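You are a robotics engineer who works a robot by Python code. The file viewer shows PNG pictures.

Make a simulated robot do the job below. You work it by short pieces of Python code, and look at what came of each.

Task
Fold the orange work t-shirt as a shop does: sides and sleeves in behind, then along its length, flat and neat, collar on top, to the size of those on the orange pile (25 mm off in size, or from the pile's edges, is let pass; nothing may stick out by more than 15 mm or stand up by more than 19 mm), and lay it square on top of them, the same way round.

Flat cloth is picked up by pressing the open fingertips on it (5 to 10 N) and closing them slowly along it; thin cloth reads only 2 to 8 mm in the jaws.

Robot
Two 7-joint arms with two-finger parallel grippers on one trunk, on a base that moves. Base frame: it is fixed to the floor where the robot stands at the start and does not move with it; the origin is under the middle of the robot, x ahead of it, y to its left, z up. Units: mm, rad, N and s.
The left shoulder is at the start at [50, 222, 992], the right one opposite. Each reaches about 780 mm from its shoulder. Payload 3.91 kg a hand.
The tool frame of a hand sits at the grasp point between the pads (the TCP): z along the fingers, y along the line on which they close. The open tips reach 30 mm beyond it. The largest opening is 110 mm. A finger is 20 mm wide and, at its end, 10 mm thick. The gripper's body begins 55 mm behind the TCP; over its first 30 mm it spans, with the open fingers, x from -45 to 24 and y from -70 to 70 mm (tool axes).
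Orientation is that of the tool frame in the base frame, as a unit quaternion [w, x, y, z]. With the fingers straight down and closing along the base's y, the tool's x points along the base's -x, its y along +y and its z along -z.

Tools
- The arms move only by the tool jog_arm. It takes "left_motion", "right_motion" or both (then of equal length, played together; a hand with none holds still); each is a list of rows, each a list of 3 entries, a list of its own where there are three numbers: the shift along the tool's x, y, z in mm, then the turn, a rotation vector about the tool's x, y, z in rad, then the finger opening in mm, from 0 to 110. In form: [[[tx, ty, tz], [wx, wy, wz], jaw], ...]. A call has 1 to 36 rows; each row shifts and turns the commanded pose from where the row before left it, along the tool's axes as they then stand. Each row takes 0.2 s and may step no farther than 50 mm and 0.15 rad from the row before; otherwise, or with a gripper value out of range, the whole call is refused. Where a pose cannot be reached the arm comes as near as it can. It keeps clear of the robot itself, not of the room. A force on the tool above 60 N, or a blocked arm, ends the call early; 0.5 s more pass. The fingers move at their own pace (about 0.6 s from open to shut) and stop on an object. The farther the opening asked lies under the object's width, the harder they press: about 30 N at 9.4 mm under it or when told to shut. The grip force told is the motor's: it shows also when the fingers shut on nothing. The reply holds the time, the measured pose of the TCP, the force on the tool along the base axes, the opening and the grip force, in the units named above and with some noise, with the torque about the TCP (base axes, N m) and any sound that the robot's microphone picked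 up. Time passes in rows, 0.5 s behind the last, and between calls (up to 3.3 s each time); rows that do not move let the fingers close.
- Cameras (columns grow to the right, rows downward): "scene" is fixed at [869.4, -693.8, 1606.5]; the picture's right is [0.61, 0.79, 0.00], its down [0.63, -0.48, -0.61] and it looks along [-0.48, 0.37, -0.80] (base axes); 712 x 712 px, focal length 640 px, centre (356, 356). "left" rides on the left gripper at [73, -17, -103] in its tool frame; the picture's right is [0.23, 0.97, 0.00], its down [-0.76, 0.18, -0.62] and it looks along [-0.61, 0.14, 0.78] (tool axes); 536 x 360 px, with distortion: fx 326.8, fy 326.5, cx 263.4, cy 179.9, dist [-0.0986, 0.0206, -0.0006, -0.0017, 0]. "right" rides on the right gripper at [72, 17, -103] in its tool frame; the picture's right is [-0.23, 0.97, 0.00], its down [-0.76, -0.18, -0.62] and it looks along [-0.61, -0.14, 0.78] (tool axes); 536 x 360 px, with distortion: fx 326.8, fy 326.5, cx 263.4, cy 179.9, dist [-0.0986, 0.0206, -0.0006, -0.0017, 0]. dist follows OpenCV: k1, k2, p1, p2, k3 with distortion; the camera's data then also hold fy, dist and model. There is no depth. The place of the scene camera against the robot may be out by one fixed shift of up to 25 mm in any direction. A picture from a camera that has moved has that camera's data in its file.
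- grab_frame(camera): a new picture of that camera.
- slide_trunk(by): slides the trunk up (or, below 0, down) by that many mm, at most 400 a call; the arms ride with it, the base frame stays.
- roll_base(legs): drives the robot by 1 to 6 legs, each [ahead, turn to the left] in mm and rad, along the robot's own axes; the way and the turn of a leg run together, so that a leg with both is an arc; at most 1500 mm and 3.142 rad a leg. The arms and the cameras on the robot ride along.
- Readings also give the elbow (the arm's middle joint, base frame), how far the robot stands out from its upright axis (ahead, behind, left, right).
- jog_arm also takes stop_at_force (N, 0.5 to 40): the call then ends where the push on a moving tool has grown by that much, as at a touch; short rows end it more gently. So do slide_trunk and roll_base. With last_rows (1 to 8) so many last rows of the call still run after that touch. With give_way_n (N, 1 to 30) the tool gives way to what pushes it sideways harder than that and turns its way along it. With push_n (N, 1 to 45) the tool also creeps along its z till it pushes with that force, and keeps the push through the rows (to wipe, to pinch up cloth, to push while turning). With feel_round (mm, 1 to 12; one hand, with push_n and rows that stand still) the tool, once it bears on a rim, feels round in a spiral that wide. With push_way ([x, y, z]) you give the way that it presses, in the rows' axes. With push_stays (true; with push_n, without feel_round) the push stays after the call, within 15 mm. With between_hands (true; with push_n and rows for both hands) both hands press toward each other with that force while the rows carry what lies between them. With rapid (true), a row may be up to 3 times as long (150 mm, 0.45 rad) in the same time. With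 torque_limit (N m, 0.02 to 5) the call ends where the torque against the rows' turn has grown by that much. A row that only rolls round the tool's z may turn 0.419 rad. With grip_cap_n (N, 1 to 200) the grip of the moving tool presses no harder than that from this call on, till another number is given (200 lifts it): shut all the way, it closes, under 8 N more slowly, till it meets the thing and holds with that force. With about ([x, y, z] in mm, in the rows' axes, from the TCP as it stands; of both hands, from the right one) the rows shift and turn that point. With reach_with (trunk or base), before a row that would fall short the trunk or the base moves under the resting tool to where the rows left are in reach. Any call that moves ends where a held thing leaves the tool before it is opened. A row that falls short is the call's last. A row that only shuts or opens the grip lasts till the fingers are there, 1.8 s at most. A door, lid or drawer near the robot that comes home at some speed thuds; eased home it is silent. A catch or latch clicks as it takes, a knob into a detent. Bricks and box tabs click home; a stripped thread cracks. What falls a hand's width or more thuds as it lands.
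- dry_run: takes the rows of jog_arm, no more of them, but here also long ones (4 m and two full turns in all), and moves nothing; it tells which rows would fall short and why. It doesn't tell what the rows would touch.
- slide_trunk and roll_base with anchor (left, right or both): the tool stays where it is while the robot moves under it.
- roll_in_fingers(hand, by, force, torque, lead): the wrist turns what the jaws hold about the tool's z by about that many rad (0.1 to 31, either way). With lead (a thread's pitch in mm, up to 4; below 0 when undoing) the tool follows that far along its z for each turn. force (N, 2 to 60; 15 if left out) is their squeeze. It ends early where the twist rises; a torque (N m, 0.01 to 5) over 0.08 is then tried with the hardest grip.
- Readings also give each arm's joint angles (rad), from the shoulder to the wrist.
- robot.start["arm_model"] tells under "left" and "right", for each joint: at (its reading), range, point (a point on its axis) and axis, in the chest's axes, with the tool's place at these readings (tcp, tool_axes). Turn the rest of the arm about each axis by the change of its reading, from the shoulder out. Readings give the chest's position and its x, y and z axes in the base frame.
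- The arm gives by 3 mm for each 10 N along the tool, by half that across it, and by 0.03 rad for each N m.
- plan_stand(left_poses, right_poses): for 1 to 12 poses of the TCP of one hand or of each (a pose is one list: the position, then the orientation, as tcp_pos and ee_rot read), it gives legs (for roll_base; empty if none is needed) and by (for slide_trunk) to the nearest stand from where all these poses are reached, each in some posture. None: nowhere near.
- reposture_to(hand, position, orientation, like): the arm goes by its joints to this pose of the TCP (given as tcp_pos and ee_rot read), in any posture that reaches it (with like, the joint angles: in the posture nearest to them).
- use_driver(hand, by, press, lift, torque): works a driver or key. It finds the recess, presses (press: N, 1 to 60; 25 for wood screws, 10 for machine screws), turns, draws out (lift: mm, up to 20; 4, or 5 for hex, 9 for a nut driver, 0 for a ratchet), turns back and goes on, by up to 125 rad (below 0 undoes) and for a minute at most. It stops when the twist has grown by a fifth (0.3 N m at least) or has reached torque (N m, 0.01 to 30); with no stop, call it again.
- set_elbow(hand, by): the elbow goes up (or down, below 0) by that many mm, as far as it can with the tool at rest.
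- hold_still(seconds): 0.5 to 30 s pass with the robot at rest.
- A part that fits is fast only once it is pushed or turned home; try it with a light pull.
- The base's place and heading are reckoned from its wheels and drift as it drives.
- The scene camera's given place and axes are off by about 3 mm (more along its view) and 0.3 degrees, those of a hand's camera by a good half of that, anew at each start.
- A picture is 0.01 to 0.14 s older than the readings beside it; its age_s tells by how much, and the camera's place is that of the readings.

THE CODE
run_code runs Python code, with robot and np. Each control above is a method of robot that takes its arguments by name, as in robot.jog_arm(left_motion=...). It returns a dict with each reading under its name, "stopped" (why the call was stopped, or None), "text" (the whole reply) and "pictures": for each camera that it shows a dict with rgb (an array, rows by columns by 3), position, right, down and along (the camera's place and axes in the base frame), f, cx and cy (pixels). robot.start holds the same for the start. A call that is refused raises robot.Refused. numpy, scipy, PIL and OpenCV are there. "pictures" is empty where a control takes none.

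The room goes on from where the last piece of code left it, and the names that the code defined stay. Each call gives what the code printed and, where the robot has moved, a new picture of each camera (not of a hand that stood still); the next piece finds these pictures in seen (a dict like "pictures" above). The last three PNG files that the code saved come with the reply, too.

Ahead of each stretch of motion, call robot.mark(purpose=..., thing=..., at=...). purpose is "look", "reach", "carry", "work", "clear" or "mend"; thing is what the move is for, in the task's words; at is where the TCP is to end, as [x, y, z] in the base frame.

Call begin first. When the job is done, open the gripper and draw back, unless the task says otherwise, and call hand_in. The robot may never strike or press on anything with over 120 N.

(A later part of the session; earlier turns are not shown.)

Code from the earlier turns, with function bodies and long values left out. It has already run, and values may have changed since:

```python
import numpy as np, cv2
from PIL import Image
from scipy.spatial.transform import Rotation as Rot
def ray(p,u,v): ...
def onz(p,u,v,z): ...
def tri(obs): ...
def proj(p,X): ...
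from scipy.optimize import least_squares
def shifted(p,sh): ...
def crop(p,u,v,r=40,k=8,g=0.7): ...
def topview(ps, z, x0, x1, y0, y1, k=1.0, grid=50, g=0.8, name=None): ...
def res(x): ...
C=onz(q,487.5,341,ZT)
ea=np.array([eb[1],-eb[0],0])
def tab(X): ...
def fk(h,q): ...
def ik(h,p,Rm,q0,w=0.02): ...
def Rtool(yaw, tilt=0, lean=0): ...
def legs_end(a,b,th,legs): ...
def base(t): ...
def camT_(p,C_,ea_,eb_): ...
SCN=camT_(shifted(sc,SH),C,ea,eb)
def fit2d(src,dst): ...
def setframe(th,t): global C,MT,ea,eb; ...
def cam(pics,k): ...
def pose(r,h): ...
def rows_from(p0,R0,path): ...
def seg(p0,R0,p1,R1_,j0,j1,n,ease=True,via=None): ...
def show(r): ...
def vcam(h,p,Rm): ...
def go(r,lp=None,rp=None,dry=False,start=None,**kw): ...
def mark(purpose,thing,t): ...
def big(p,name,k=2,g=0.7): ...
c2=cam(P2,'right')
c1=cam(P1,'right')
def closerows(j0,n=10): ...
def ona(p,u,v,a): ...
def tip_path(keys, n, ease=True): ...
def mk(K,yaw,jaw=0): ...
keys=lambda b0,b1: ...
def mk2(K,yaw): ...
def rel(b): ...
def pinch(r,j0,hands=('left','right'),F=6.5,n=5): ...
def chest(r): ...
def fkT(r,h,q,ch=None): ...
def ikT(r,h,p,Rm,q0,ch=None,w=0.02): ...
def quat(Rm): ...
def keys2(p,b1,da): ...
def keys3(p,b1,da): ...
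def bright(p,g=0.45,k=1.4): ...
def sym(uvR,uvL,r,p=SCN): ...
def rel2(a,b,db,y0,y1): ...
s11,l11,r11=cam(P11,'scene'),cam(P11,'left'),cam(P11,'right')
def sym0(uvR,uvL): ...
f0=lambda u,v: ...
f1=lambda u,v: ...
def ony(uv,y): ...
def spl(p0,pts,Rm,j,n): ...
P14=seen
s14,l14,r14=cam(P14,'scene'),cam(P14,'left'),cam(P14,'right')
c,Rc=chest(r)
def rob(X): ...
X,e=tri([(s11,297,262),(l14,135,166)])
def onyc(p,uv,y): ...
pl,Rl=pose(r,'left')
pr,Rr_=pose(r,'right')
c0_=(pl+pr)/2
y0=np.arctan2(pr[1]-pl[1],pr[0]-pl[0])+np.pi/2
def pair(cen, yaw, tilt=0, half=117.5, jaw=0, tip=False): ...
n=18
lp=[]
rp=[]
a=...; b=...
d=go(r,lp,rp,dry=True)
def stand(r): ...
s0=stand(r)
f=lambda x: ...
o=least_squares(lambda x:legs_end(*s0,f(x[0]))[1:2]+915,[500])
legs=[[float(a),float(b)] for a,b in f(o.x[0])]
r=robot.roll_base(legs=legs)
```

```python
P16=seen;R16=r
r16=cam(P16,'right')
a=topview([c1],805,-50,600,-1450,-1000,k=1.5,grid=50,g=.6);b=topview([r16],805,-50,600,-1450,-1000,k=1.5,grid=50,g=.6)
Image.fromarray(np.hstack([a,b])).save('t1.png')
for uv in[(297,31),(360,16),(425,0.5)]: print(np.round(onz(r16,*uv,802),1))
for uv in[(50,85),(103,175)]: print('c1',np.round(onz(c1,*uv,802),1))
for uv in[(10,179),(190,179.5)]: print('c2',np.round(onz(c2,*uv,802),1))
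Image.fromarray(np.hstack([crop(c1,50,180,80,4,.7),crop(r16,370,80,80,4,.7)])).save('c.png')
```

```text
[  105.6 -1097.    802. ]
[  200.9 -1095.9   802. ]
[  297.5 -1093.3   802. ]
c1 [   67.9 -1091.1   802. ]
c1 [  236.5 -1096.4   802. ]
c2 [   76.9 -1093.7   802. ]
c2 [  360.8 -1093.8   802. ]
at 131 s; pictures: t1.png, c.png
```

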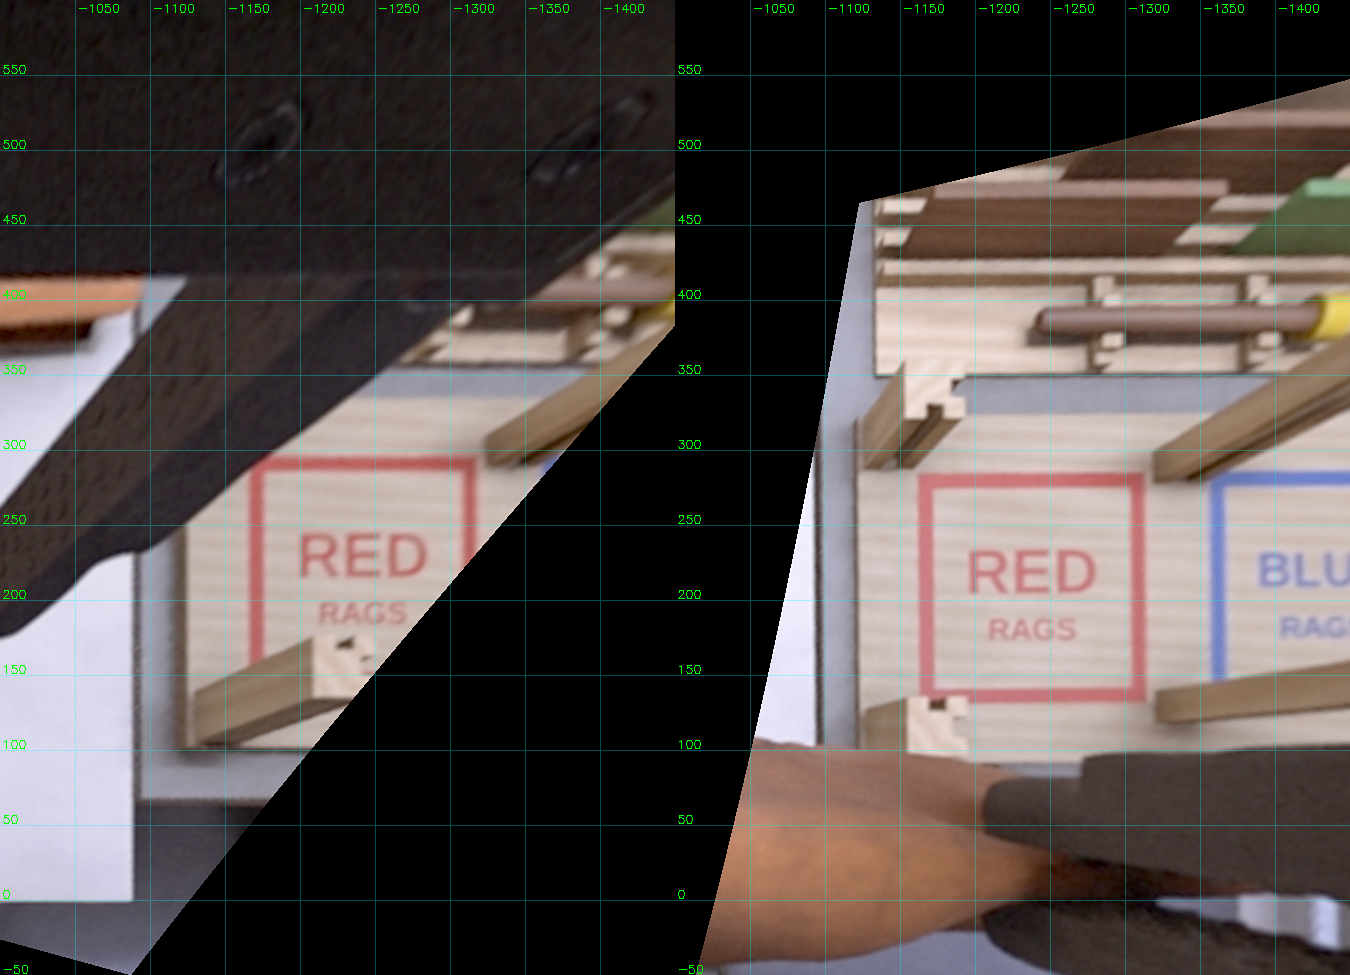

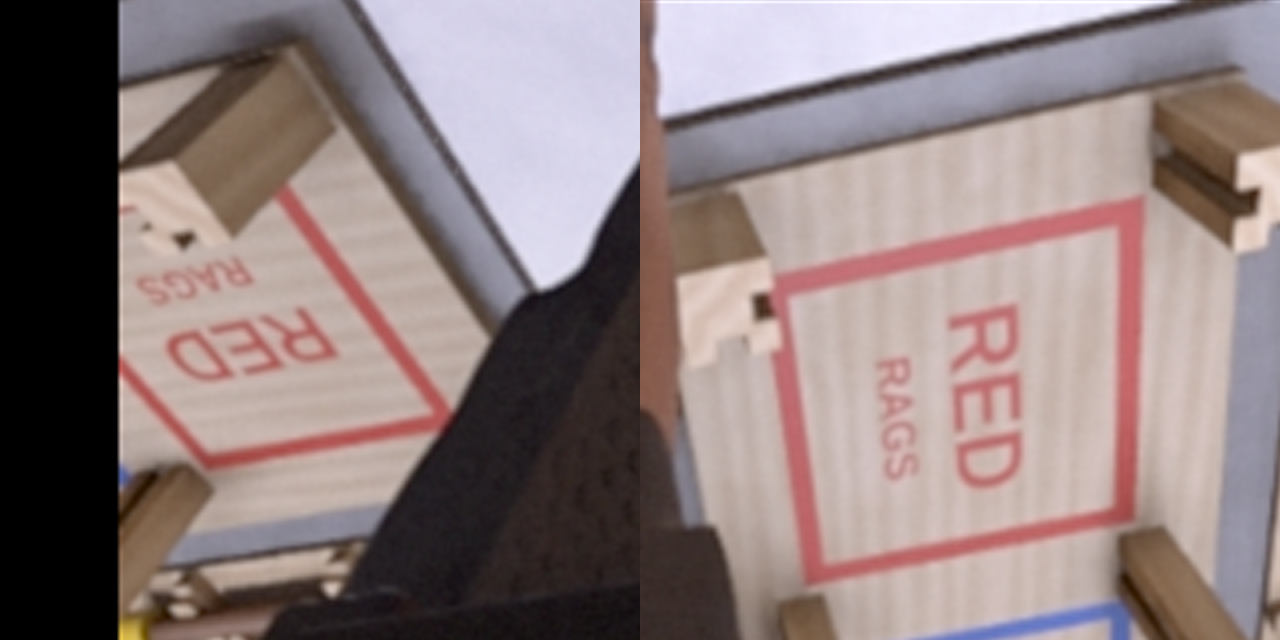

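```python
TH1=np.arctan2(ea[1],ea[0]);C1=C.copy()
setframe(TH1,(C-8.5*ea)[:2])
r=robot.roll_base(legs=[[85,0]]);show(r);print(stand(r),r['stands out'])
```

```text
t 133.0 stopped None
left [ 162.4 -802.5 1214.4] z [-0.    0.01 -1.  ] y [-1.  0.  0.] F [-1.   1.9 -1.2] gap 6.7 24.1 q [2.187, 0.658, -1.365, 2.033, -0.85, 1.833, -0.044] elb [ 135. -529. 1319.]
right [  161.5 -1035.6  1214.9] z [-0. -0. -1.] y [ 1.   -0.01 -0.  ] F [-0.5  0.2 -0.8] gap 7.2 20.8 q [2.477, 0.679, -1.691, 2.039, -0.74, 1.669, -0.209] elb [   87. -1312.  1363.]
chest [-114.4 -917.5 1172.2]
(np.float64(-112.74797796267295), np.float64(-919.2482508240197), np.float64(-0.0012567072332584361)) [330.0, 290.0, 450.0, 460.0]
at 133 s; pictures: scene, right, left
```

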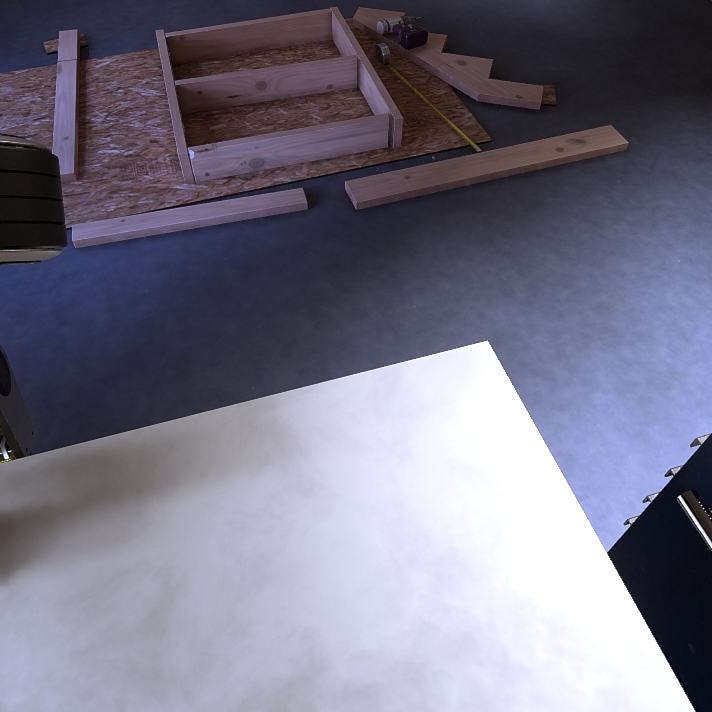

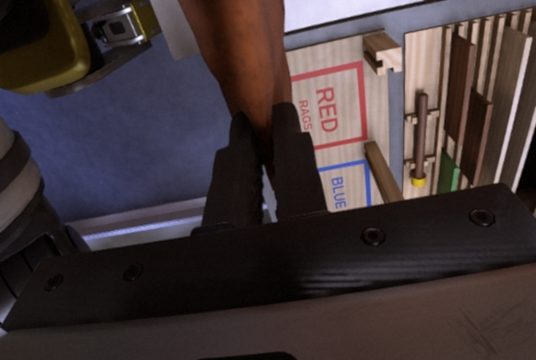

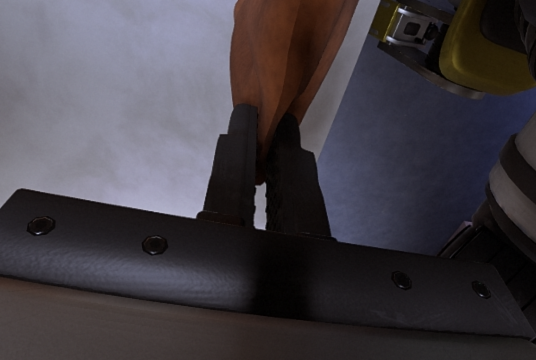

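```python
P17=seen;R17=r
l17,r17=cam(P17,'left'),cam(P17,'right')
def edgepts(p,uv0,uv1,n=12,w=5):
    g=p['rgb'].astype(float).mean(2);g=cv2.GaussianBlur(g,(0,0),0.7)
    uv0=np.array(uv0,float);uv1=np.array(uv1,float);t=(uv1-uv0)/np.linalg.norm(uv1-uv0);nn=np.array([-t[1],t[0]]);out=[]
    from scipy.ndimage import map_coordinates
    for u in np.linspace(0,1,n):
        c=uv0+(uv1-uv0)*u;ss=np.arange(-w,w+.01,.1);pts=c+ss[:,None]*nn
        v=map_coordinates(g,[pts[:,1],pts[:,0]],order=3,mode='nearest');k=np.argmax(np.abs(np.gradient(v)));out.append(pts[k])
    return np.array(out)
print(np.round([onz(l17,*uv,802)[:2] for uv in edgepts(l17,(378,4),(324,142),7)],1))
print(np.round([onz(r17,*uv,802)[:2] for uv in edgepts(r17,(155,6),(172,56),4,3)],1))
print(np.round([onz(r17,*uv,802)[:2] for uv in edgepts(r17,(178,58),(196,53),2,3)],1))
print(np.round([onz(r17,*uv,802)[:2] for uv in edgepts(r17,(288,31),(415,3),6,3)],1))
print('red',onz(r17,362,61,812),onz(r17,366,140,812))
print('old', np.round([onz(c1,*uv,802)[:2] for uv in edgepts(c1,(28,45),(100,170),6,3)],1),np.round([onz(c2,*uv,802)[:2] for uv in edgepts(c2,(15,179),(195,179),6,3)],1))
print('old front', np.round([onz(c1,*uv,802)[:2] for uv in edgepts(c1,(30,36),(140,2),4,3)],1))
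```

```text
[[  -4.  -828.9]
 [  -4.  -795.4]
 [  -4.1 -759.6]
 [  -4.2 -721.2]
 [  -4.1 -679.8]
 [  -4.4 -634.8]
 [  -4.3 -585.7]]
[[-2.0000e-01 -1.0126e+03]
 [-2.0000e-01 -1.0366e+03]
 [ 3.0000e-01 -1.0616e+03]
 [ 4.0000e-01 -1.0878e+03]]
[[    8.2 -1095.1]
 [   38.9 -1093.8]]
[[  185.5 -1093.9]
 [  224.1 -1093.7]
 [  262.3 -1093.4]
 [  300.2 -1093.1]
 [  338.  -1092.9]
 [  375.5 -1092.3]]
red [  290.05960676 -1161.26428631   812.        ] [  288.64720462 -1310.02433083   812.        ]
old [[    9.4 -1090.6]
 [   45.5 -1090.8]
 [   84.4 -1090.5]
 [  126.7 -1090.4]
 [  172.8 -1090.3]
 [  223.8 -1090.6]] [[   83.8 -1091.3]
 [  133.  -1090.8]
 [  185.4 -1091.4]
 [  242.2 -1095.9]
 [  303.9 -1097.6]
 [  369.9 -1091.4]]
old front [[-8.0000e-01 -1.0778e+03]
 [-7.0000e-01 -1.0201e+03]
 [-9.0000e-01 -9.6570e+02]
 [-8.0000e-01 -9.1430e+02]]
at 133 s; pictures: none, as the robot has not moved
```

```python
for n,a,b in[('hem far',(17,705),(50,695)),('hem near',(9,481),(35,471)),('col far',(537.5,477),(516.5,485)),('col near',(487.5,391),(467.5,395))]:
    print(n,np.round(onz(SCN,*b,810)-onz(SCN,*a,810),1))
for a_ in(85,100,115): print(a_,np.round(ona(SCN,197,442,a_)),np.round(ona(SCN,312,419,a_)),np.round(ona(SCN,146,440,a_)),np.round(ona(SCN,352,403,a_)))
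BC=-940
def pairpath(K,half=117.3,yaw=0.0):
    lp=[];rp=[]
    for k in K:
        a,b=pair(k[:3],yaw,k[3],half,0 if len(k)<5 else k[4],tip=True);lp.append(a);rp.append(b)
    return lp,rp
pl,Rl=pose(r,'left');pr,Rr_=pose(r,'right');cc=(pl+pr)/2-[0,0,30]
K1=tip_path([(*cc,0),(300,-932,1188,.3),(480,BC,1192,.75),(620,BC,1190,1.15),(706,BC,1186,1.42)],24)
K2=tip_path([(706,BC,1186,1.42),(710,BC,1150,1.45),(708,BC,1122,1.45),(685,BC,1112,1.42),(640,BC,1106,1.34),(590,BC,1080,1.22),(520,BC,1005,1.02),(450,BC,925,.84),(405,BC,868,.74),(379,BC,846,.7)],30)
lp,rp=pairpath(K1);d=go(r,lp,rp,dry=True)
lp2,rp2=pairpath(np.vstack([K1[1::2],K2[1::2]]));d=go(r,lp2,rp2,dry=True)
```

```text
hem far [ 0.4 35.   0. ]
hem near [-5.3 33.9 -0. ]
col far [  2.4 -32.7   0. ]
col near [ -2.2 -31.5   0. ]
85 [  85. -468.  862.] [  85. -311.  845.] [  85. -525.  897.] [  85. -253.  859.]
100 [ 100. -465.  886.] [ 100. -314.  869.] [ 100. -521.  920.] [ 100. -258.  883.]
115 [ 115. -463.  910.] [ 115. -316.  894.] [ 115. -517.  942.] [ 115. -262.  907.]
every row is in reach
every row is in reach
at 136 s; pictures: scene
```

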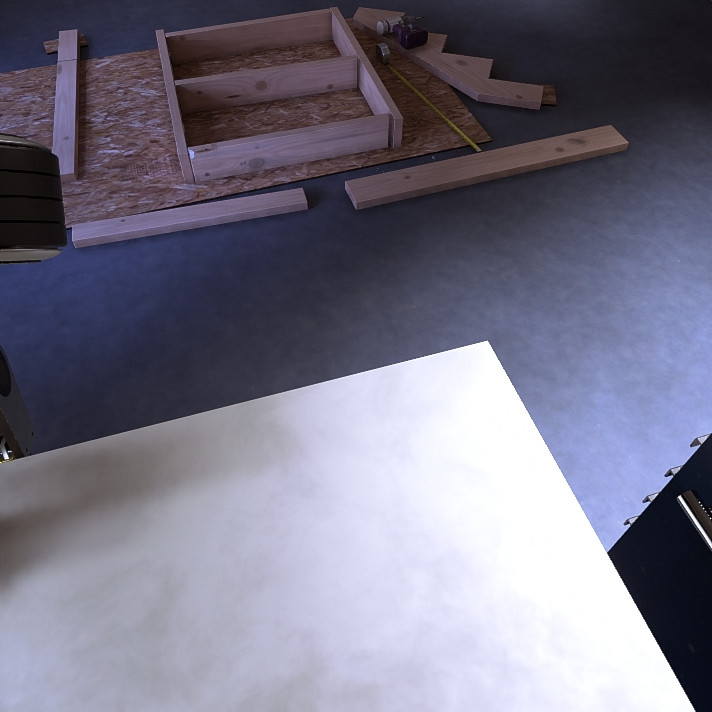

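```python
r=go(r,lp[:16],rp[:16]);show(r)
```

```text
t 139.6 stopped None
left [ 520.3 -823.  1209.6] z [ 0.8 -0.  -0.6] y [-0.6  0.  -0.8] F [-1.5  1.4 -1. ] gap 6.7 23.5 q [1.977, 0.407, -1.679, 1.389, -2.014, 1.196, -0.476] elb [ 195. -596. 1281.]
right [  520.4 -1057.   1209.2] z [ 0.8  0.  -0.6] y [ 0.6 -0.   0.8] F [-1.4  2.2 -0.9] gap 7.0 20.8 q [2.142, 0.494, -1.93, 1.445, -1.862, 1.021, -0.475] elb [  167. -1265.  1312.]
chest [-114.4 -917.5 1171.9]
["left joints allow a turn about the tool's z of: [2.618, -4.014]", "right joints allow a turn about the tool's z of: [3.665, -2.443]"]
at 140 s; pictures: scene, right, left
```

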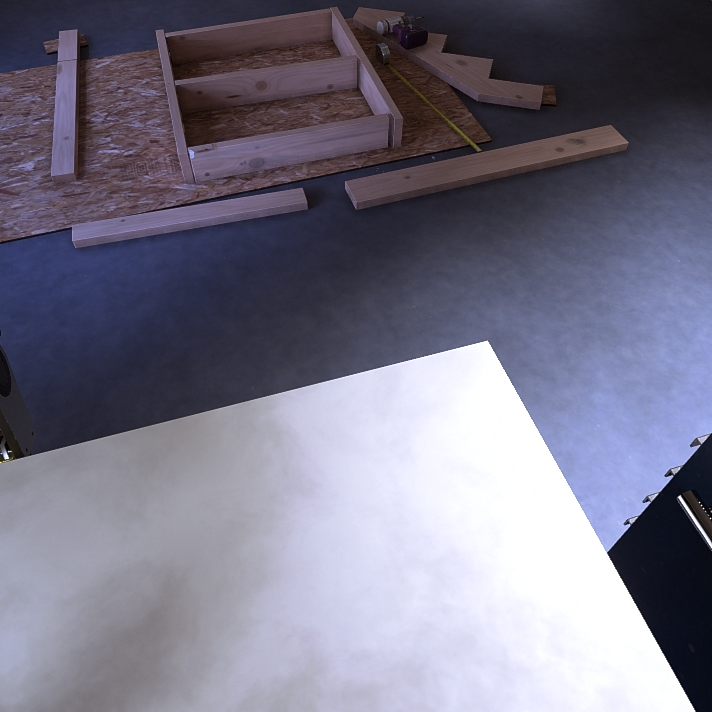

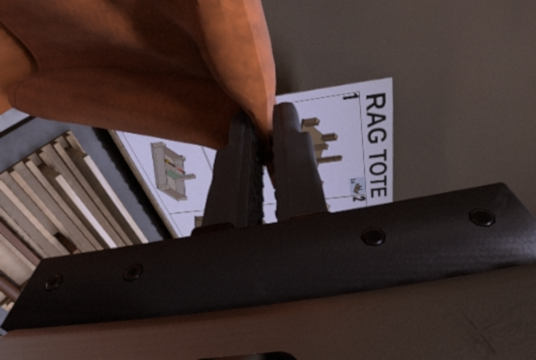

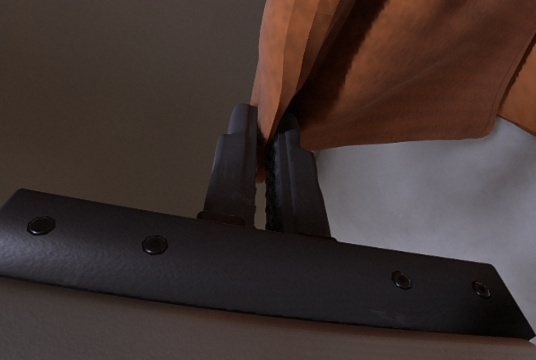

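```python
P18=seen;R18=r
l18,r18=cam(P18,'left'),cam(P18,'right')
def onb(p,u,v,b):
    o,d=ray(p,u,v);return o+d*(b-o[1])/d[1]
B=onz(r18,110,130,815);print('card bottom',B,'top',onb(r18,392,77,B[1]))
print('stand corner',onz(c2,287,188,802))
for b_ in(-800,-810,-820): print('hem L',np.round(onb(l18,492,135,b_)),'hem R',np.round(onb(r18,10,105,-1880-b_)))
Image.fromarray(np.vstack([bright(P18['left'],.55,2.2),bright(P18['right'],.55,2.2)])).save('c.png')
```

```text
card bottom [  617.8161309  -1163.22041554   815.        ] top [  831.8417984  -1163.22041554  1150.7770007 ]
stand corner [  591.95197612 -1120.51799267   802.        ]
hem L [ 505. -800.  937.] hem R [  535. -1080.   759.]
hem L [ 499. -810.  973.] hem R [  526. -1070.   815.]
hem L [ 493. -820. 1009.] hem R [  517. -1060.   870.]
at 140 s; pictures: c.png
```

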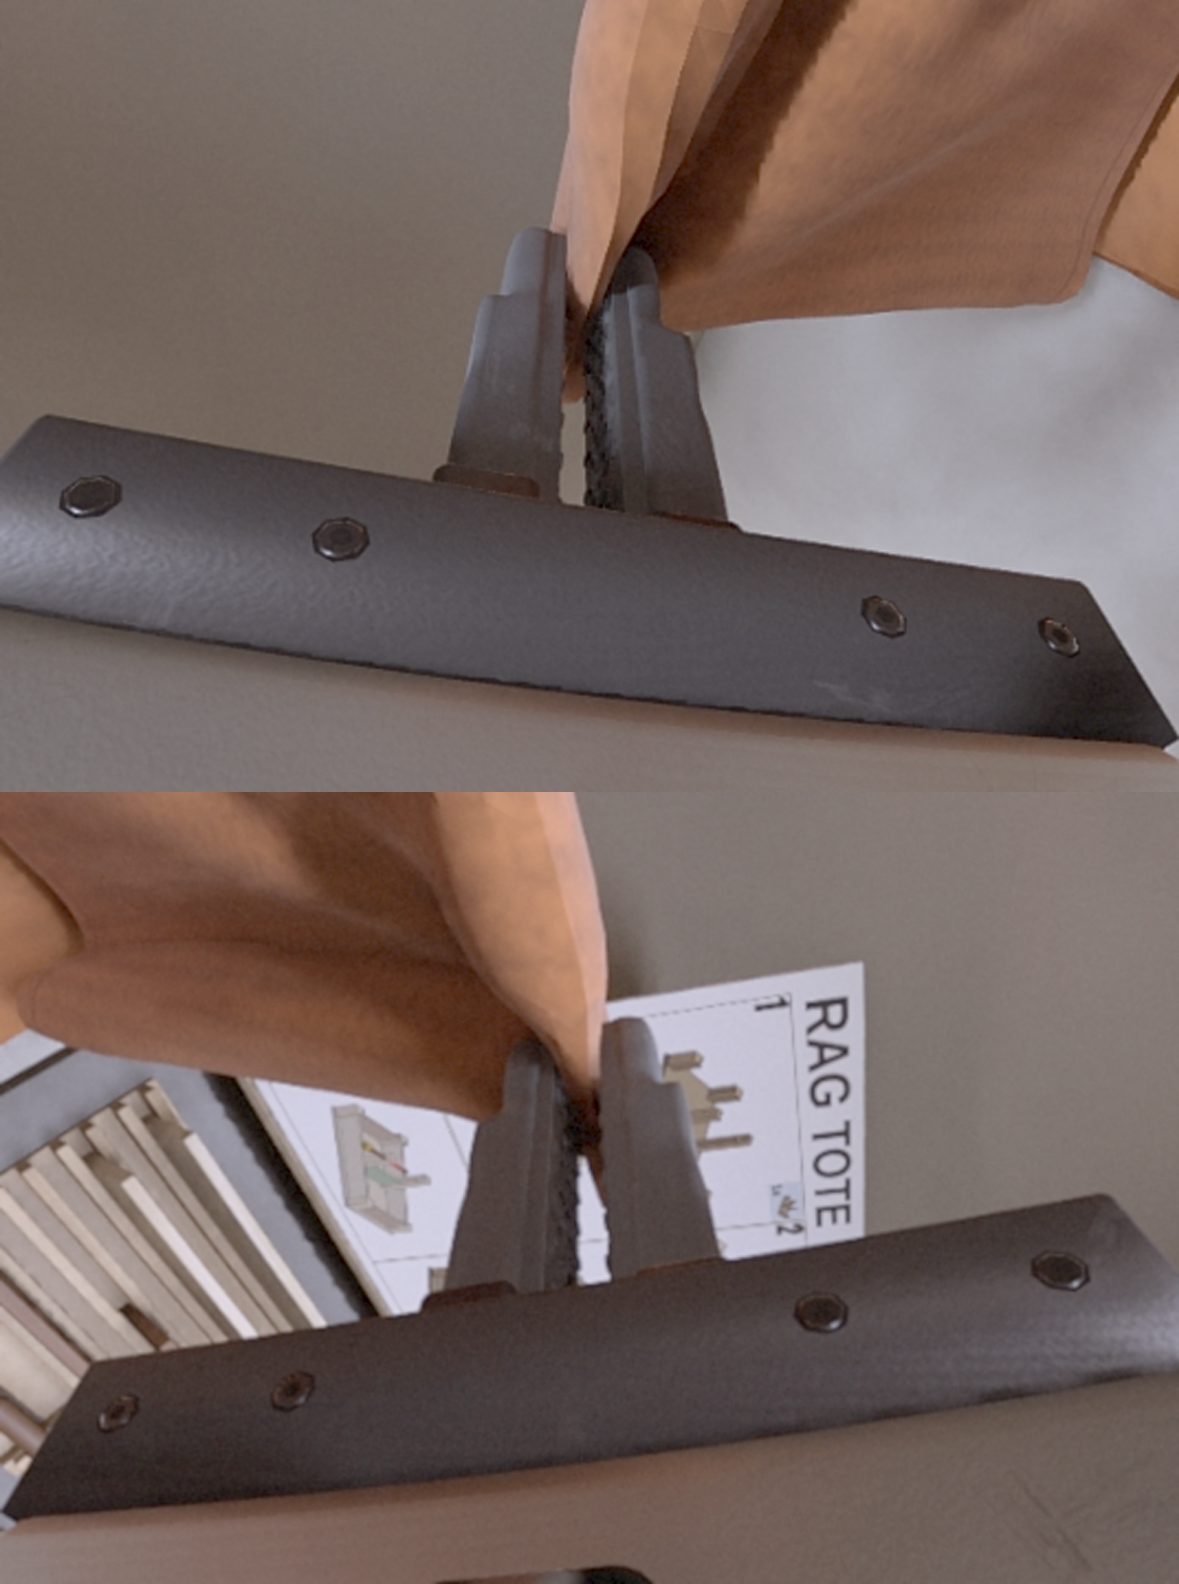

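```python
for a_ in(510,525,540):
    print(a_,'L',[tuple(int(v) for v in np.round(ona(l18,*uv,a_))[1:]) for uv in[(320,150),(370,144),(420,140),(460,139),(485,137),(494,125)]])
    print(a_,'R',[tuple(int(v) for v in np.round(ona(r18,*uv,a_))[1:]) for uv in[(215,149),(160,138),(100,127),(50,118),(15,109),(7,98)]])
a=topview([l18],828,300,780,-1120,-740,k=1.6,grid=20,g=.6);b=topview([r18],828,300,780,-1120,-740,k=1.6,grid=20,g=.6)
Image.fromarray(np.hstack([a,b])).save('t1.png')
```

```text
510 L [(-833, 1190), (-828, 1153), (-820, 1095), (-806, 1013), (-794, 933), (-807, 931)]
510 R [(-1045, 1200), (-1046, 1164), (-1049, 1104), (-1054, 1018), (-1056, 922), (-1044, 922)]
525 L [(-818, 1168), (-812, 1122), (-802, 1050), (-785, 949), (-770, 849), (-786, 846)]
525 R [(-1059, 1178), (-1061, 1134), (-1065, 1059), (-1071, 952), (-1073, 833), (-1059, 832)]
540 L [(-803, 1146), (-796, 1091), (-784, 1005), (-763, 884), (-745, 765), (-765, 762)]
540 R [(-1074, 1157), (-1076, 1104), (-1081, 1015), (-1088, 886), (-1090, 743), (-1073, 743)]
at 140 s; pictures: t1.png
```

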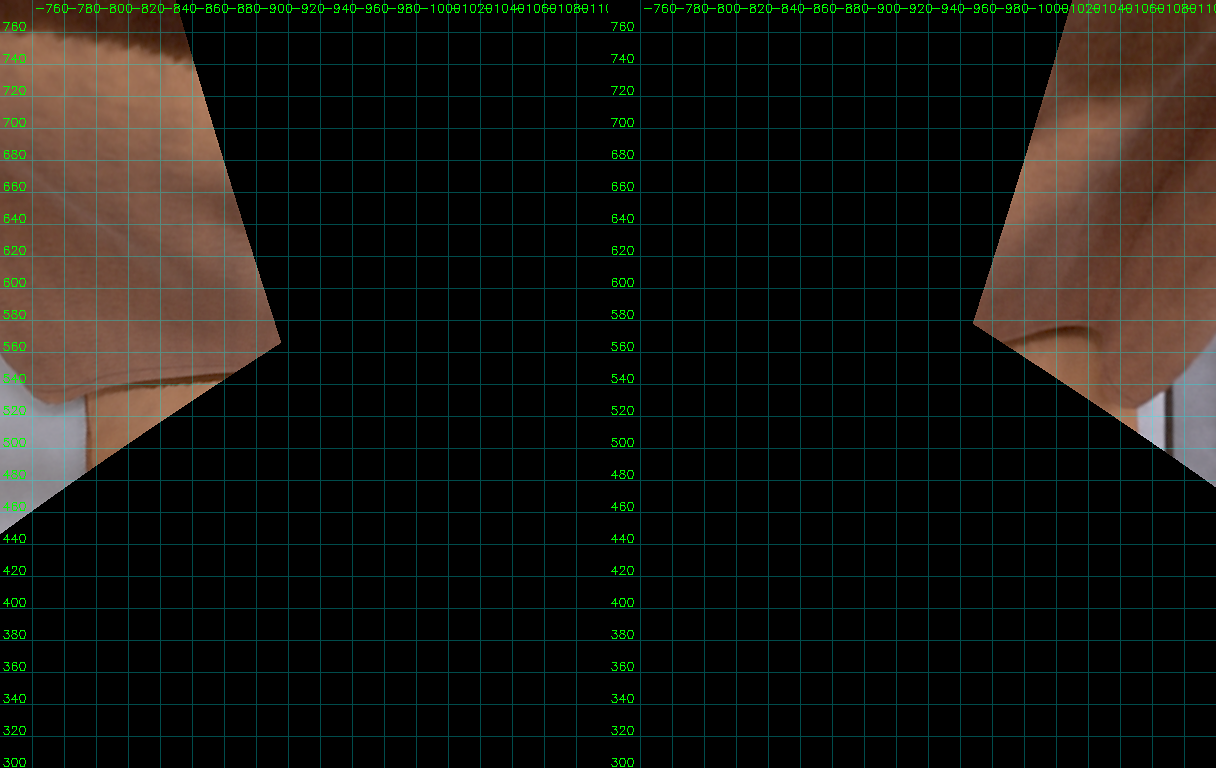

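```python
BC=-937.5
pl,Rl=pose(r,'left');pr,Rr_=pose(r,'right');cc=(pl+pr)/2+30*Rl[:,2];t0=np.arctan2(Rl[0,2],-Rl[2,2]);print(cc,t0)
K1=tip_path([(*cc,t0),(630,BC,1189,1.17),(688,BC,1182,1.37),(702,BC,1160,1.43),(703,BC,1114,1.44)],17)
K2=tip_path([(703,BC,1114,1.44),(680,BC,1108,1.41),(640,BC,1098,1.35),(574,BC,1060,1.25),(508,BC,1000,1.15),(439,BC,925,1.06),(400,BC,876,1.02),(381,BC,851,1.0)],26)
lp,rp=pairpath(K1);lp2,rp2=pairpath(K2)
a,b=pairpath(np.vstack([K1[1::2],K1[-1:],K2[1::2]]));d=go(r,a,b,dry=True)
if 'every row' in d['text']:
    r=go(r,lp,rp);show(r)
```

```text
[ 544.39338468 -940.07877106 1191.46503115] 0.9300007889766275
right hand would fall short: row 20, 21 (row 20: joint 3, 5 at its end (1 is at the shoulder); short by 32.0 mm and 0.017 rad; another posture of the arm reaches the last pose; with reach_with the robot looks for a place from which the rows are in reach)
at 143 s; pictures: scene
```

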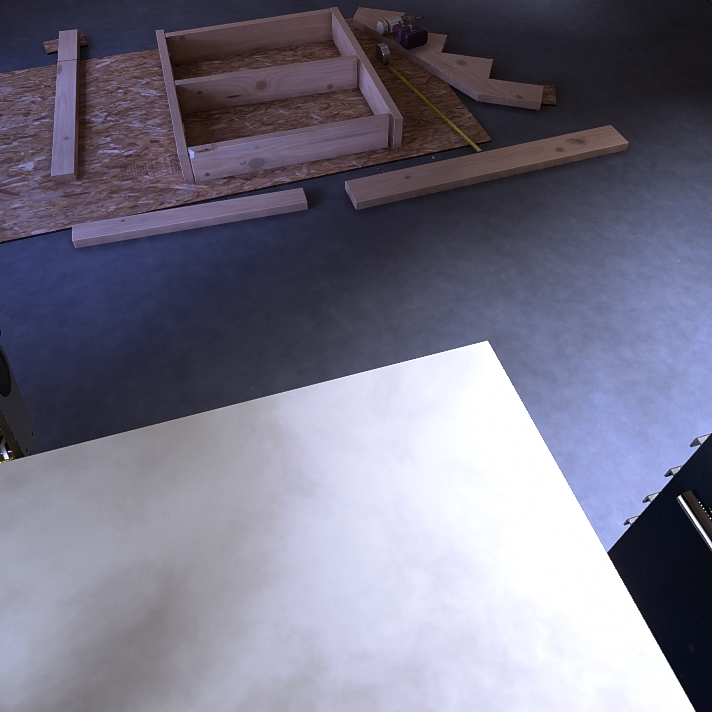

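```python
def mkK2(te): return tip_path([(703,BC,1114,1.44),(680,BC,1108,1.41),(640,BC,1098,1.34),(574,BC,1060,1.2),(508,BC,1000,.45+te*.72),(439,BC,925,te+.1),(400,BC,876,te+.03),(381,BC,851,te)],26)
for te in(.7,.8,.9):
    K2=mkK2(te);Kr=np.array([(360,BC,858,te),(335,BC,866,te-.03)])
    a,b=pairpath(np.vstack([K1[1::2],K1[-1:],K2[1::2],Kr]));print(te);d=go(r,a,b,dry=True)
for h,i in(('left',0),('right',1)):
    q=np.array(r[h+'_joint angles']);K2=mkK2(.8)
    for k,ps in enumerate(pairpath(np.vstack([K1,K2]))[i]):
        q,e,er=ikT(r,h,ps[0],ps[1],q)
        if k%5==2: print(h,k,np.round(q,2),round(e,1),np.round(fkT(r,h,q)[2][3]))
```

```text
0.7
every row is in reach
0.8
every row is in reach
0.9
every row is in reach
left 2 [ 1.95  0.38 -1.7   1.31 -2.09  1.11 -0.47] 0.0 [ 201. -604. 1273.]
left 7 [ 1.84  0.27 -1.75  1.05 -2.35  0.85 -0.39] 0.0 [ 218. -635. 1246.]
left 12 [ 1.67  0.12 -1.78  0.71 -2.76  0.58 -0.11] 0.0 [ 232. -679. 1197.]
left 17 [ 1.66  0.13 -1.96  0.79 -2.84  0.6   0.14] 0.0 [ 232. -674. 1192.]
left 22 [ 1.76  0.32 -1.97  1.26 -2.75  0.84  0.13] 0.0 [ 220. -619. 1218.]
left 27 [ 1.79  0.44 -2.    1.61 -2.63  1.01  0.14] 0.0 [ 208. -586. 1224.]
left 32 [ 1.73  0.49 -2.03  1.83 -2.59  1.12  0.21] 0.0 [ 205. -571. 1207.]
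left 37 [ 1.63  0.5  -2.09  1.94 -2.66  1.2   0.31] 0.0 [ 206. -568. 1177.]
left 42 [ 1.53  0.49 -2.13  1.98 -2.73  1.23  0.39] 0.0 [ 206. -571. 1150.]
right 2 [ 2.1   0.46 -1.95  1.37 -1.94  0.95 -0.45] 0.0 [  177. -1254.  1305.]
right 7 [ 1.96  0.34 -1.98  1.11 -2.23  0.72 -0.32] 0.0 [  204. -1222.  1274.]
right 12 [ 1.74  0.21 -1.95  0.79 -2.72  0.53  0.01] 0.0 [  228. -1184.  1214.]
right 17 [ 1.73  0.21 -2.11  0.87 -2.84  0.55  0.28] 0.0 [  228. -1185.  1210.]
right 22 [ 1.86  0.38 -2.14  1.32 -2.75  0.75  0.25] 0.0 [  209. -1234.  1242.]
right 27 [ 1.92  0.49 -2.18  1.66 -2.63  0.9   0.25] 0.0 [  194. -1265.  1253.]
right 32 [ 1.88  0.54 -2.23  1.87 -2.6   1.    0.3 ] 0.0 [  190. -1280.  1239.]
right 37 [ 1.76  0.55 -2.27  1.99 -2.68  1.08  0.41] 0.0 [  194. -1284.  1209.]
right 42 [ 1.66  0.54 -2.3   2.03 -2.76  1.12  0.48] 0.0 [  198. -1281.  1182.]
at 143 s; pictures: scene
```

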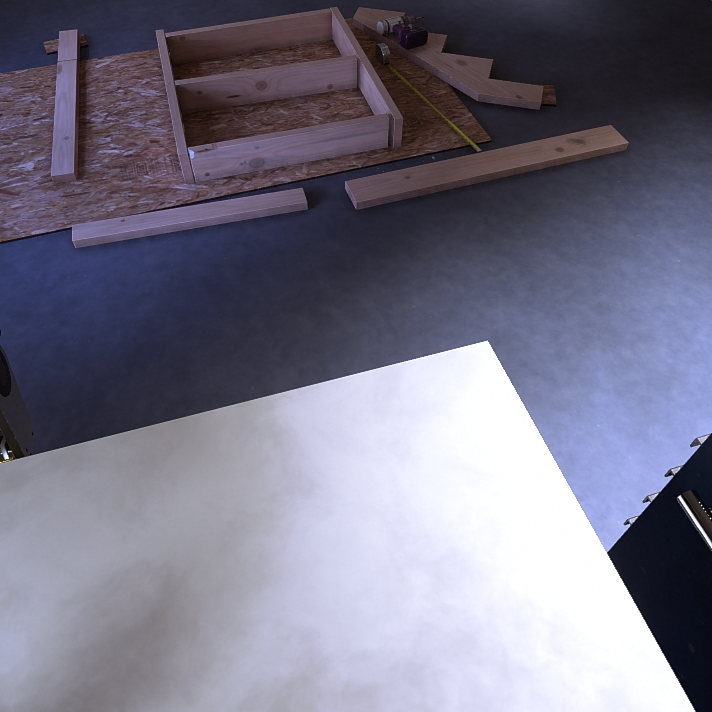

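```python
K2=mkK2(.85)
lp,rp=pairpath(K1);lp2,rp2=pairpath(K2)
r=go(r,lp,rp);show(r)
ok=all(np.linalg.norm(pose(r,h)[0]-p[-1][0])<6 for h,p in(('left',lp),('right',rp))) and not r['stopped']
if ok:
    mark("carry","orange work t-shirt",(358,-1055,870))
    r=go(r,lp2[:15],rp2[:15]);show(r)
```

```text
t 147.3 stopped None
left [ 673.8 -819.3 1117.8] z [ 0.99  0.   -0.13] y [-0.13 -0.   -0.99] F [-1.2  0.9 -1. ] gap 6.7 22.8 q [1.628, 0.101, -1.897, 0.693, -2.854, 0.553, 0.082] elb [ 234. -684. 1183.]
right [  673.3 -1055.6  1117.9] z [ 0.99 -0.   -0.13] y [0.13 0.   0.99] F [-3.2  3.3 -0.3] gap 7.0 20.0 q [1.688, 0.192, -2.037, 0.782, -2.862, 0.518, 0.211] elb [  230. -1179.  1198.]
chest [-114.5 -917.6 1172. ]
["left joints allow a turn about the tool's z of: [3.491, -2.967]", "right joints allow a turn about the tool's z of: [2.793, -3.665]"]
t 151.0 stopped None
left [ 465.6 -820.5  997.7] z [ 0.86 -0.   -0.51] y [-0.51  0.   -0.86] F [ 0.  -0.1 -0.2] gap 6.7 22.7 q [1.705, 0.496, -2.0, 1.803, -2.676, 1.131, 0.201] elb [ 204. -570. 1201.]
right [  464.9 -1054.1   998.1] z [ 0.86  0.   -0.51] y [0.51 0.   0.86] F [-0.3  1.1  0.9] gap 7.0 19.8 q [1.812, 0.574, -2.138, 1.852, -2.677, 1.031, 0.258] elb [  189. -1288.  1224.]
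chest [-114.5 -917.5 1172.7]
["left joints allow a turn about the tool's z of: [3.665, -3.142]", "right joints allow a turn about the tool's z of: [3.316, -3.665]"]
at 151 s; pictures: scene, right, left
```

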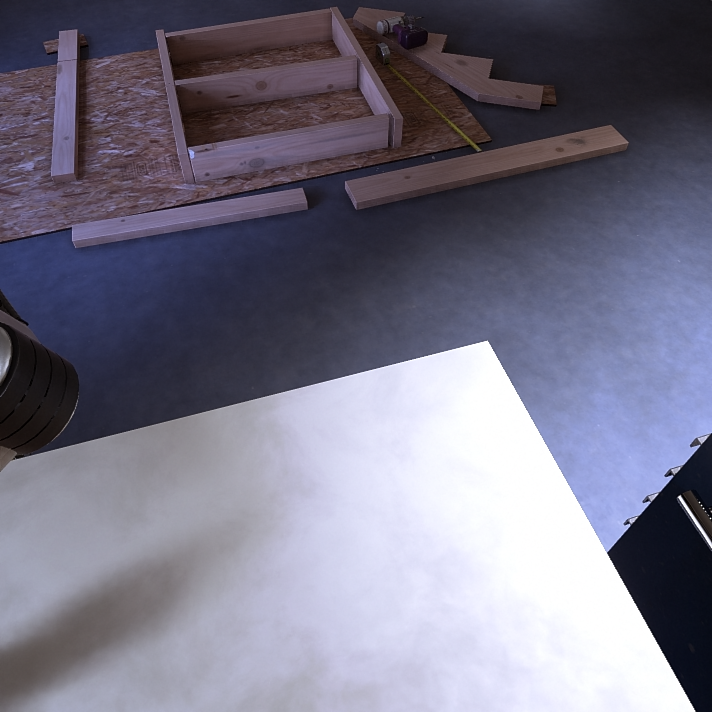

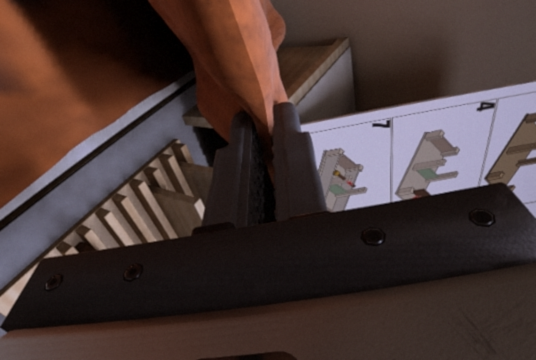

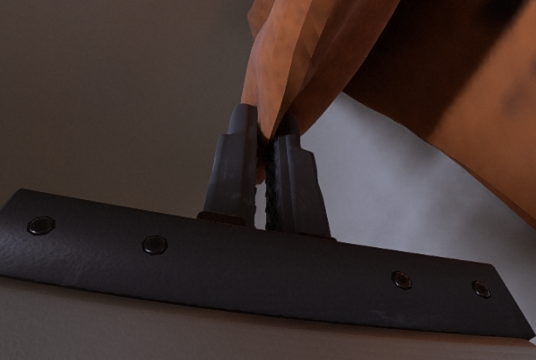

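```python
P19=seen;R19=r
l19,r19=cam(P19,'left'),cam(P19,'right')
Image.fromarray(np.vstack([bright(P19['left'],.45,2.2),bright(P19['right'],.45,2.2)])).save('c.png')
a=topview([l19],832,300,800,-1120,-740,k=1.6,grid=20,g=.5);b=topview([r19],832,300,800,-1120,-740,k=1.6,grid=20,g=.5)
Image.fromarray(np.hstack([a,b])).save('t1.png')
```

```text
at 151 s; pictures: c.png, t1.png
```

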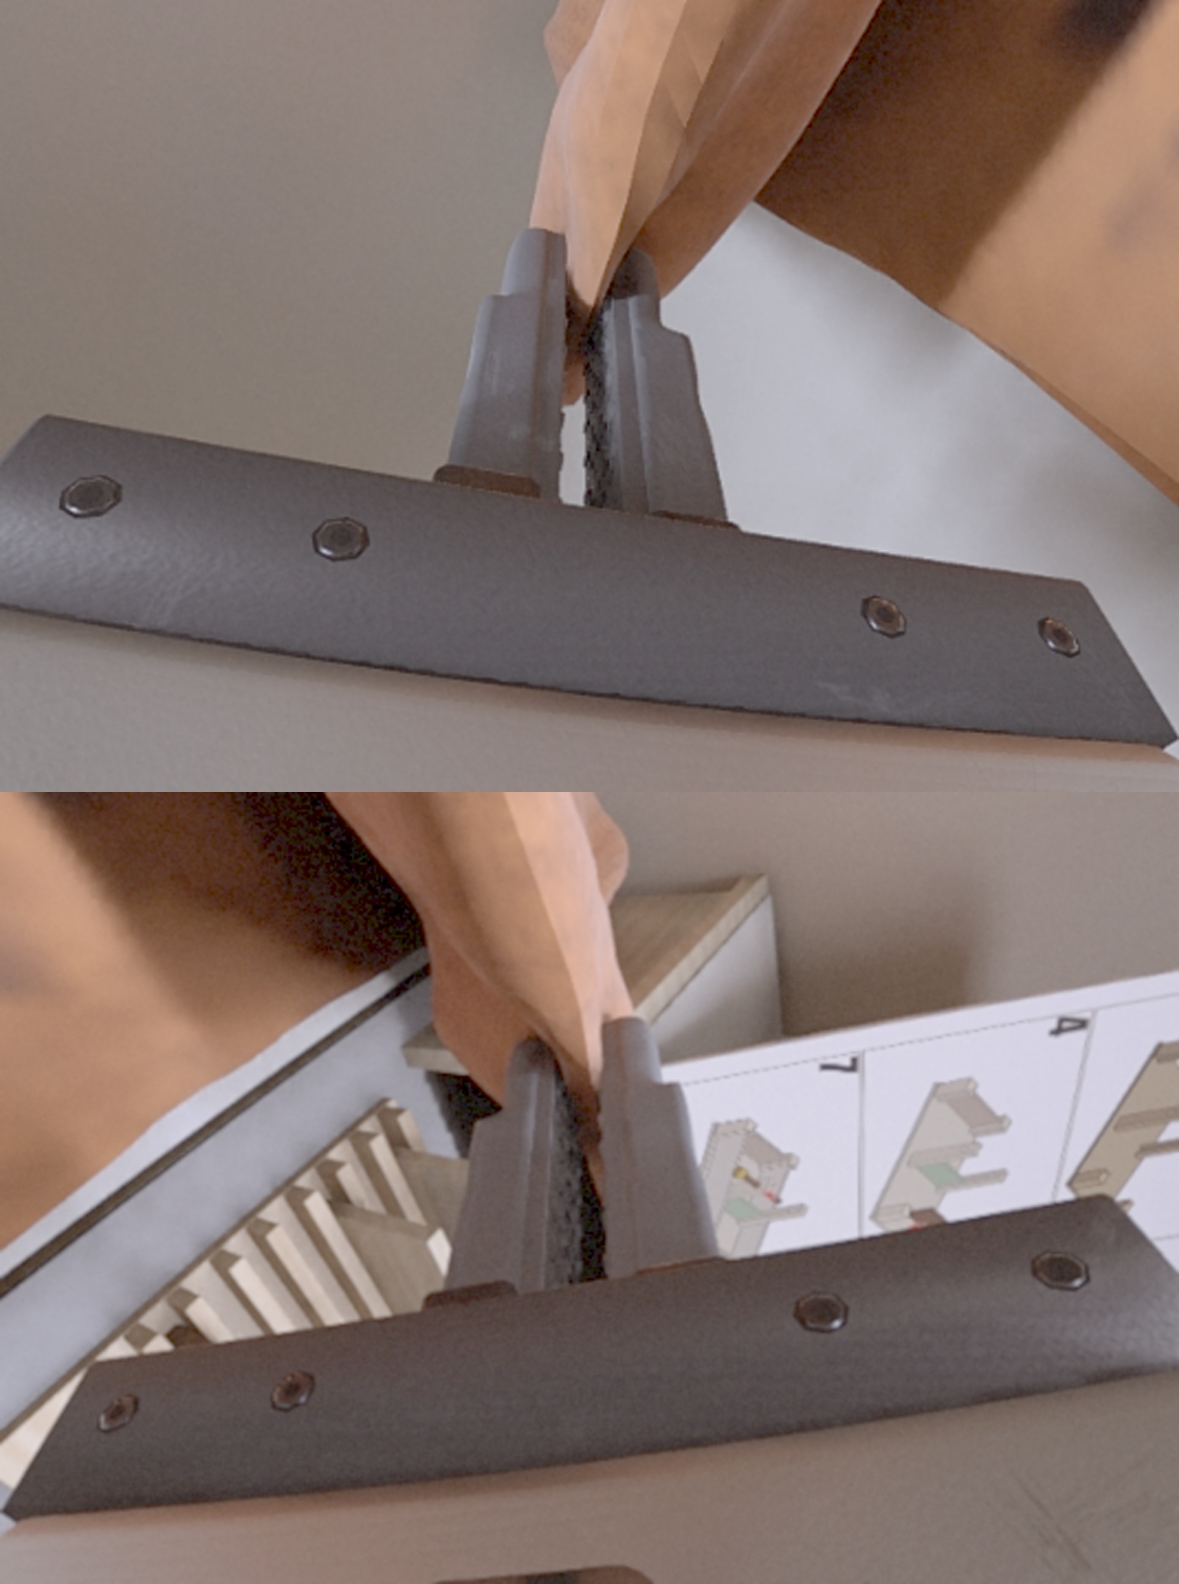

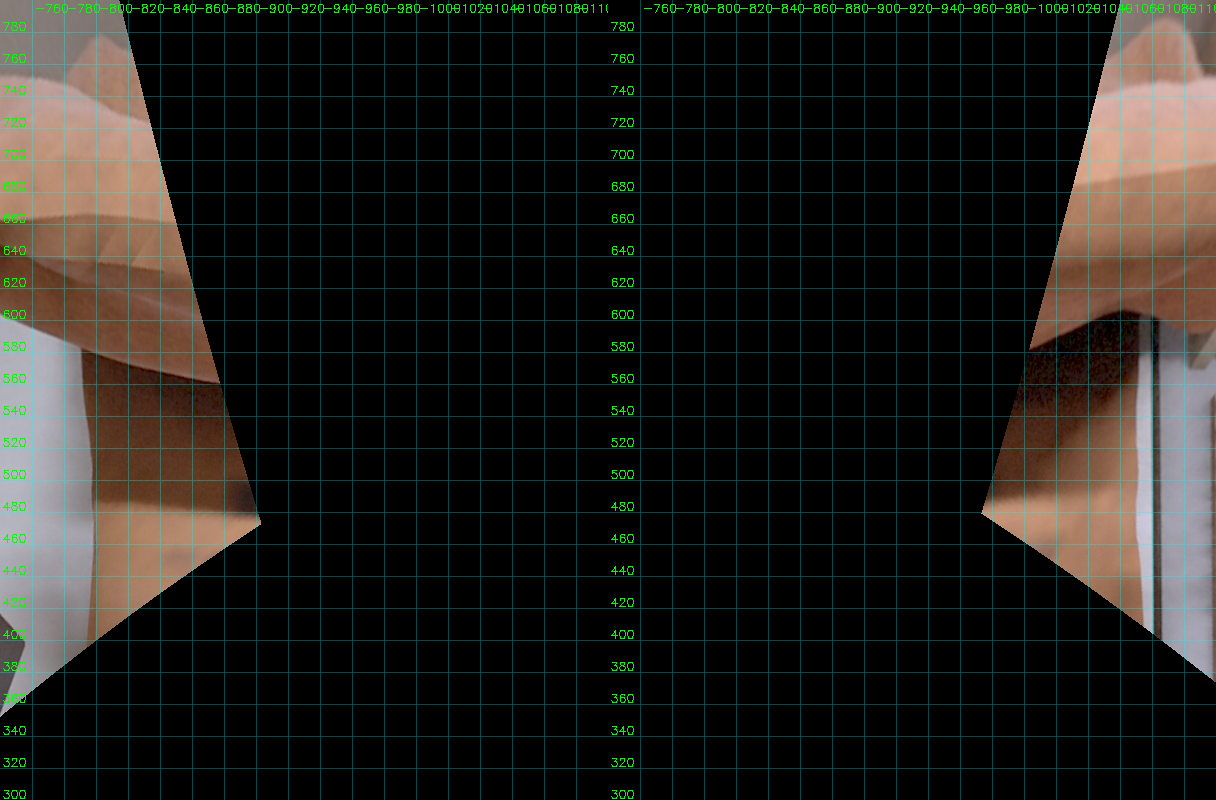

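```python
Kb=K2[15:].copy();Kb[:,1]+=np.linspace(.3,2,len(Kb))
lp3,rp3=pairpath(Kb)
r=go(r,lp3,rp3);show(r)
P20={k:robot.grab_frame(camera=k)['pictures'][k] for k in('left','right')}
l20,r20=cam(P20,'left'),cam(P20,'right')
Image.fromarray(np.vstack([bright(P20['left'],.5,2.2),bright(P20['right'],.5,2.2)])).save('c.png')
a=topview([l20],845,300,800,-1120,-740,k=1.6,grid=20,g=.5);b=topview([r20],845,300,800,-1120,-740,k=1.6,grid=20,g=.5)
Image.fromarray(np.hstack([a,b])).save('t1.png')
```

```text
t 157.1 stopped None
left [ 358.7 -817.2  872.3] z [ 0.75  0.   -0.66] y [-0.66 -0.   -0.75] F [0.7 0.5 2.8] gap 6.7 22.6 q [1.473, 0.504, -2.114, 1.984, -2.827, 1.272, 0.398] elb [ 202. -567. 1139.]
right [  359.8 -1052.    872. ] z [ 0.76 -0.01 -0.65] y [ 0.65 -0.    0.76] F [0.5 1.3 3.8] gap 7.0 20.4 q [1.555, 0.572, -2.224, 2.023, -2.861, 1.201, 0.454] elb [  194. -1288.  1159.]
chest [-114.5 -917.5 1175.7]
["left joints allow a turn about the tool's z of: [3.84, -2.793]", "right joints allow a turn about the tool's z of: [2.618, -3.665]"]
at 157 s; pictures: scene, right, left, c.png, t1.png
```

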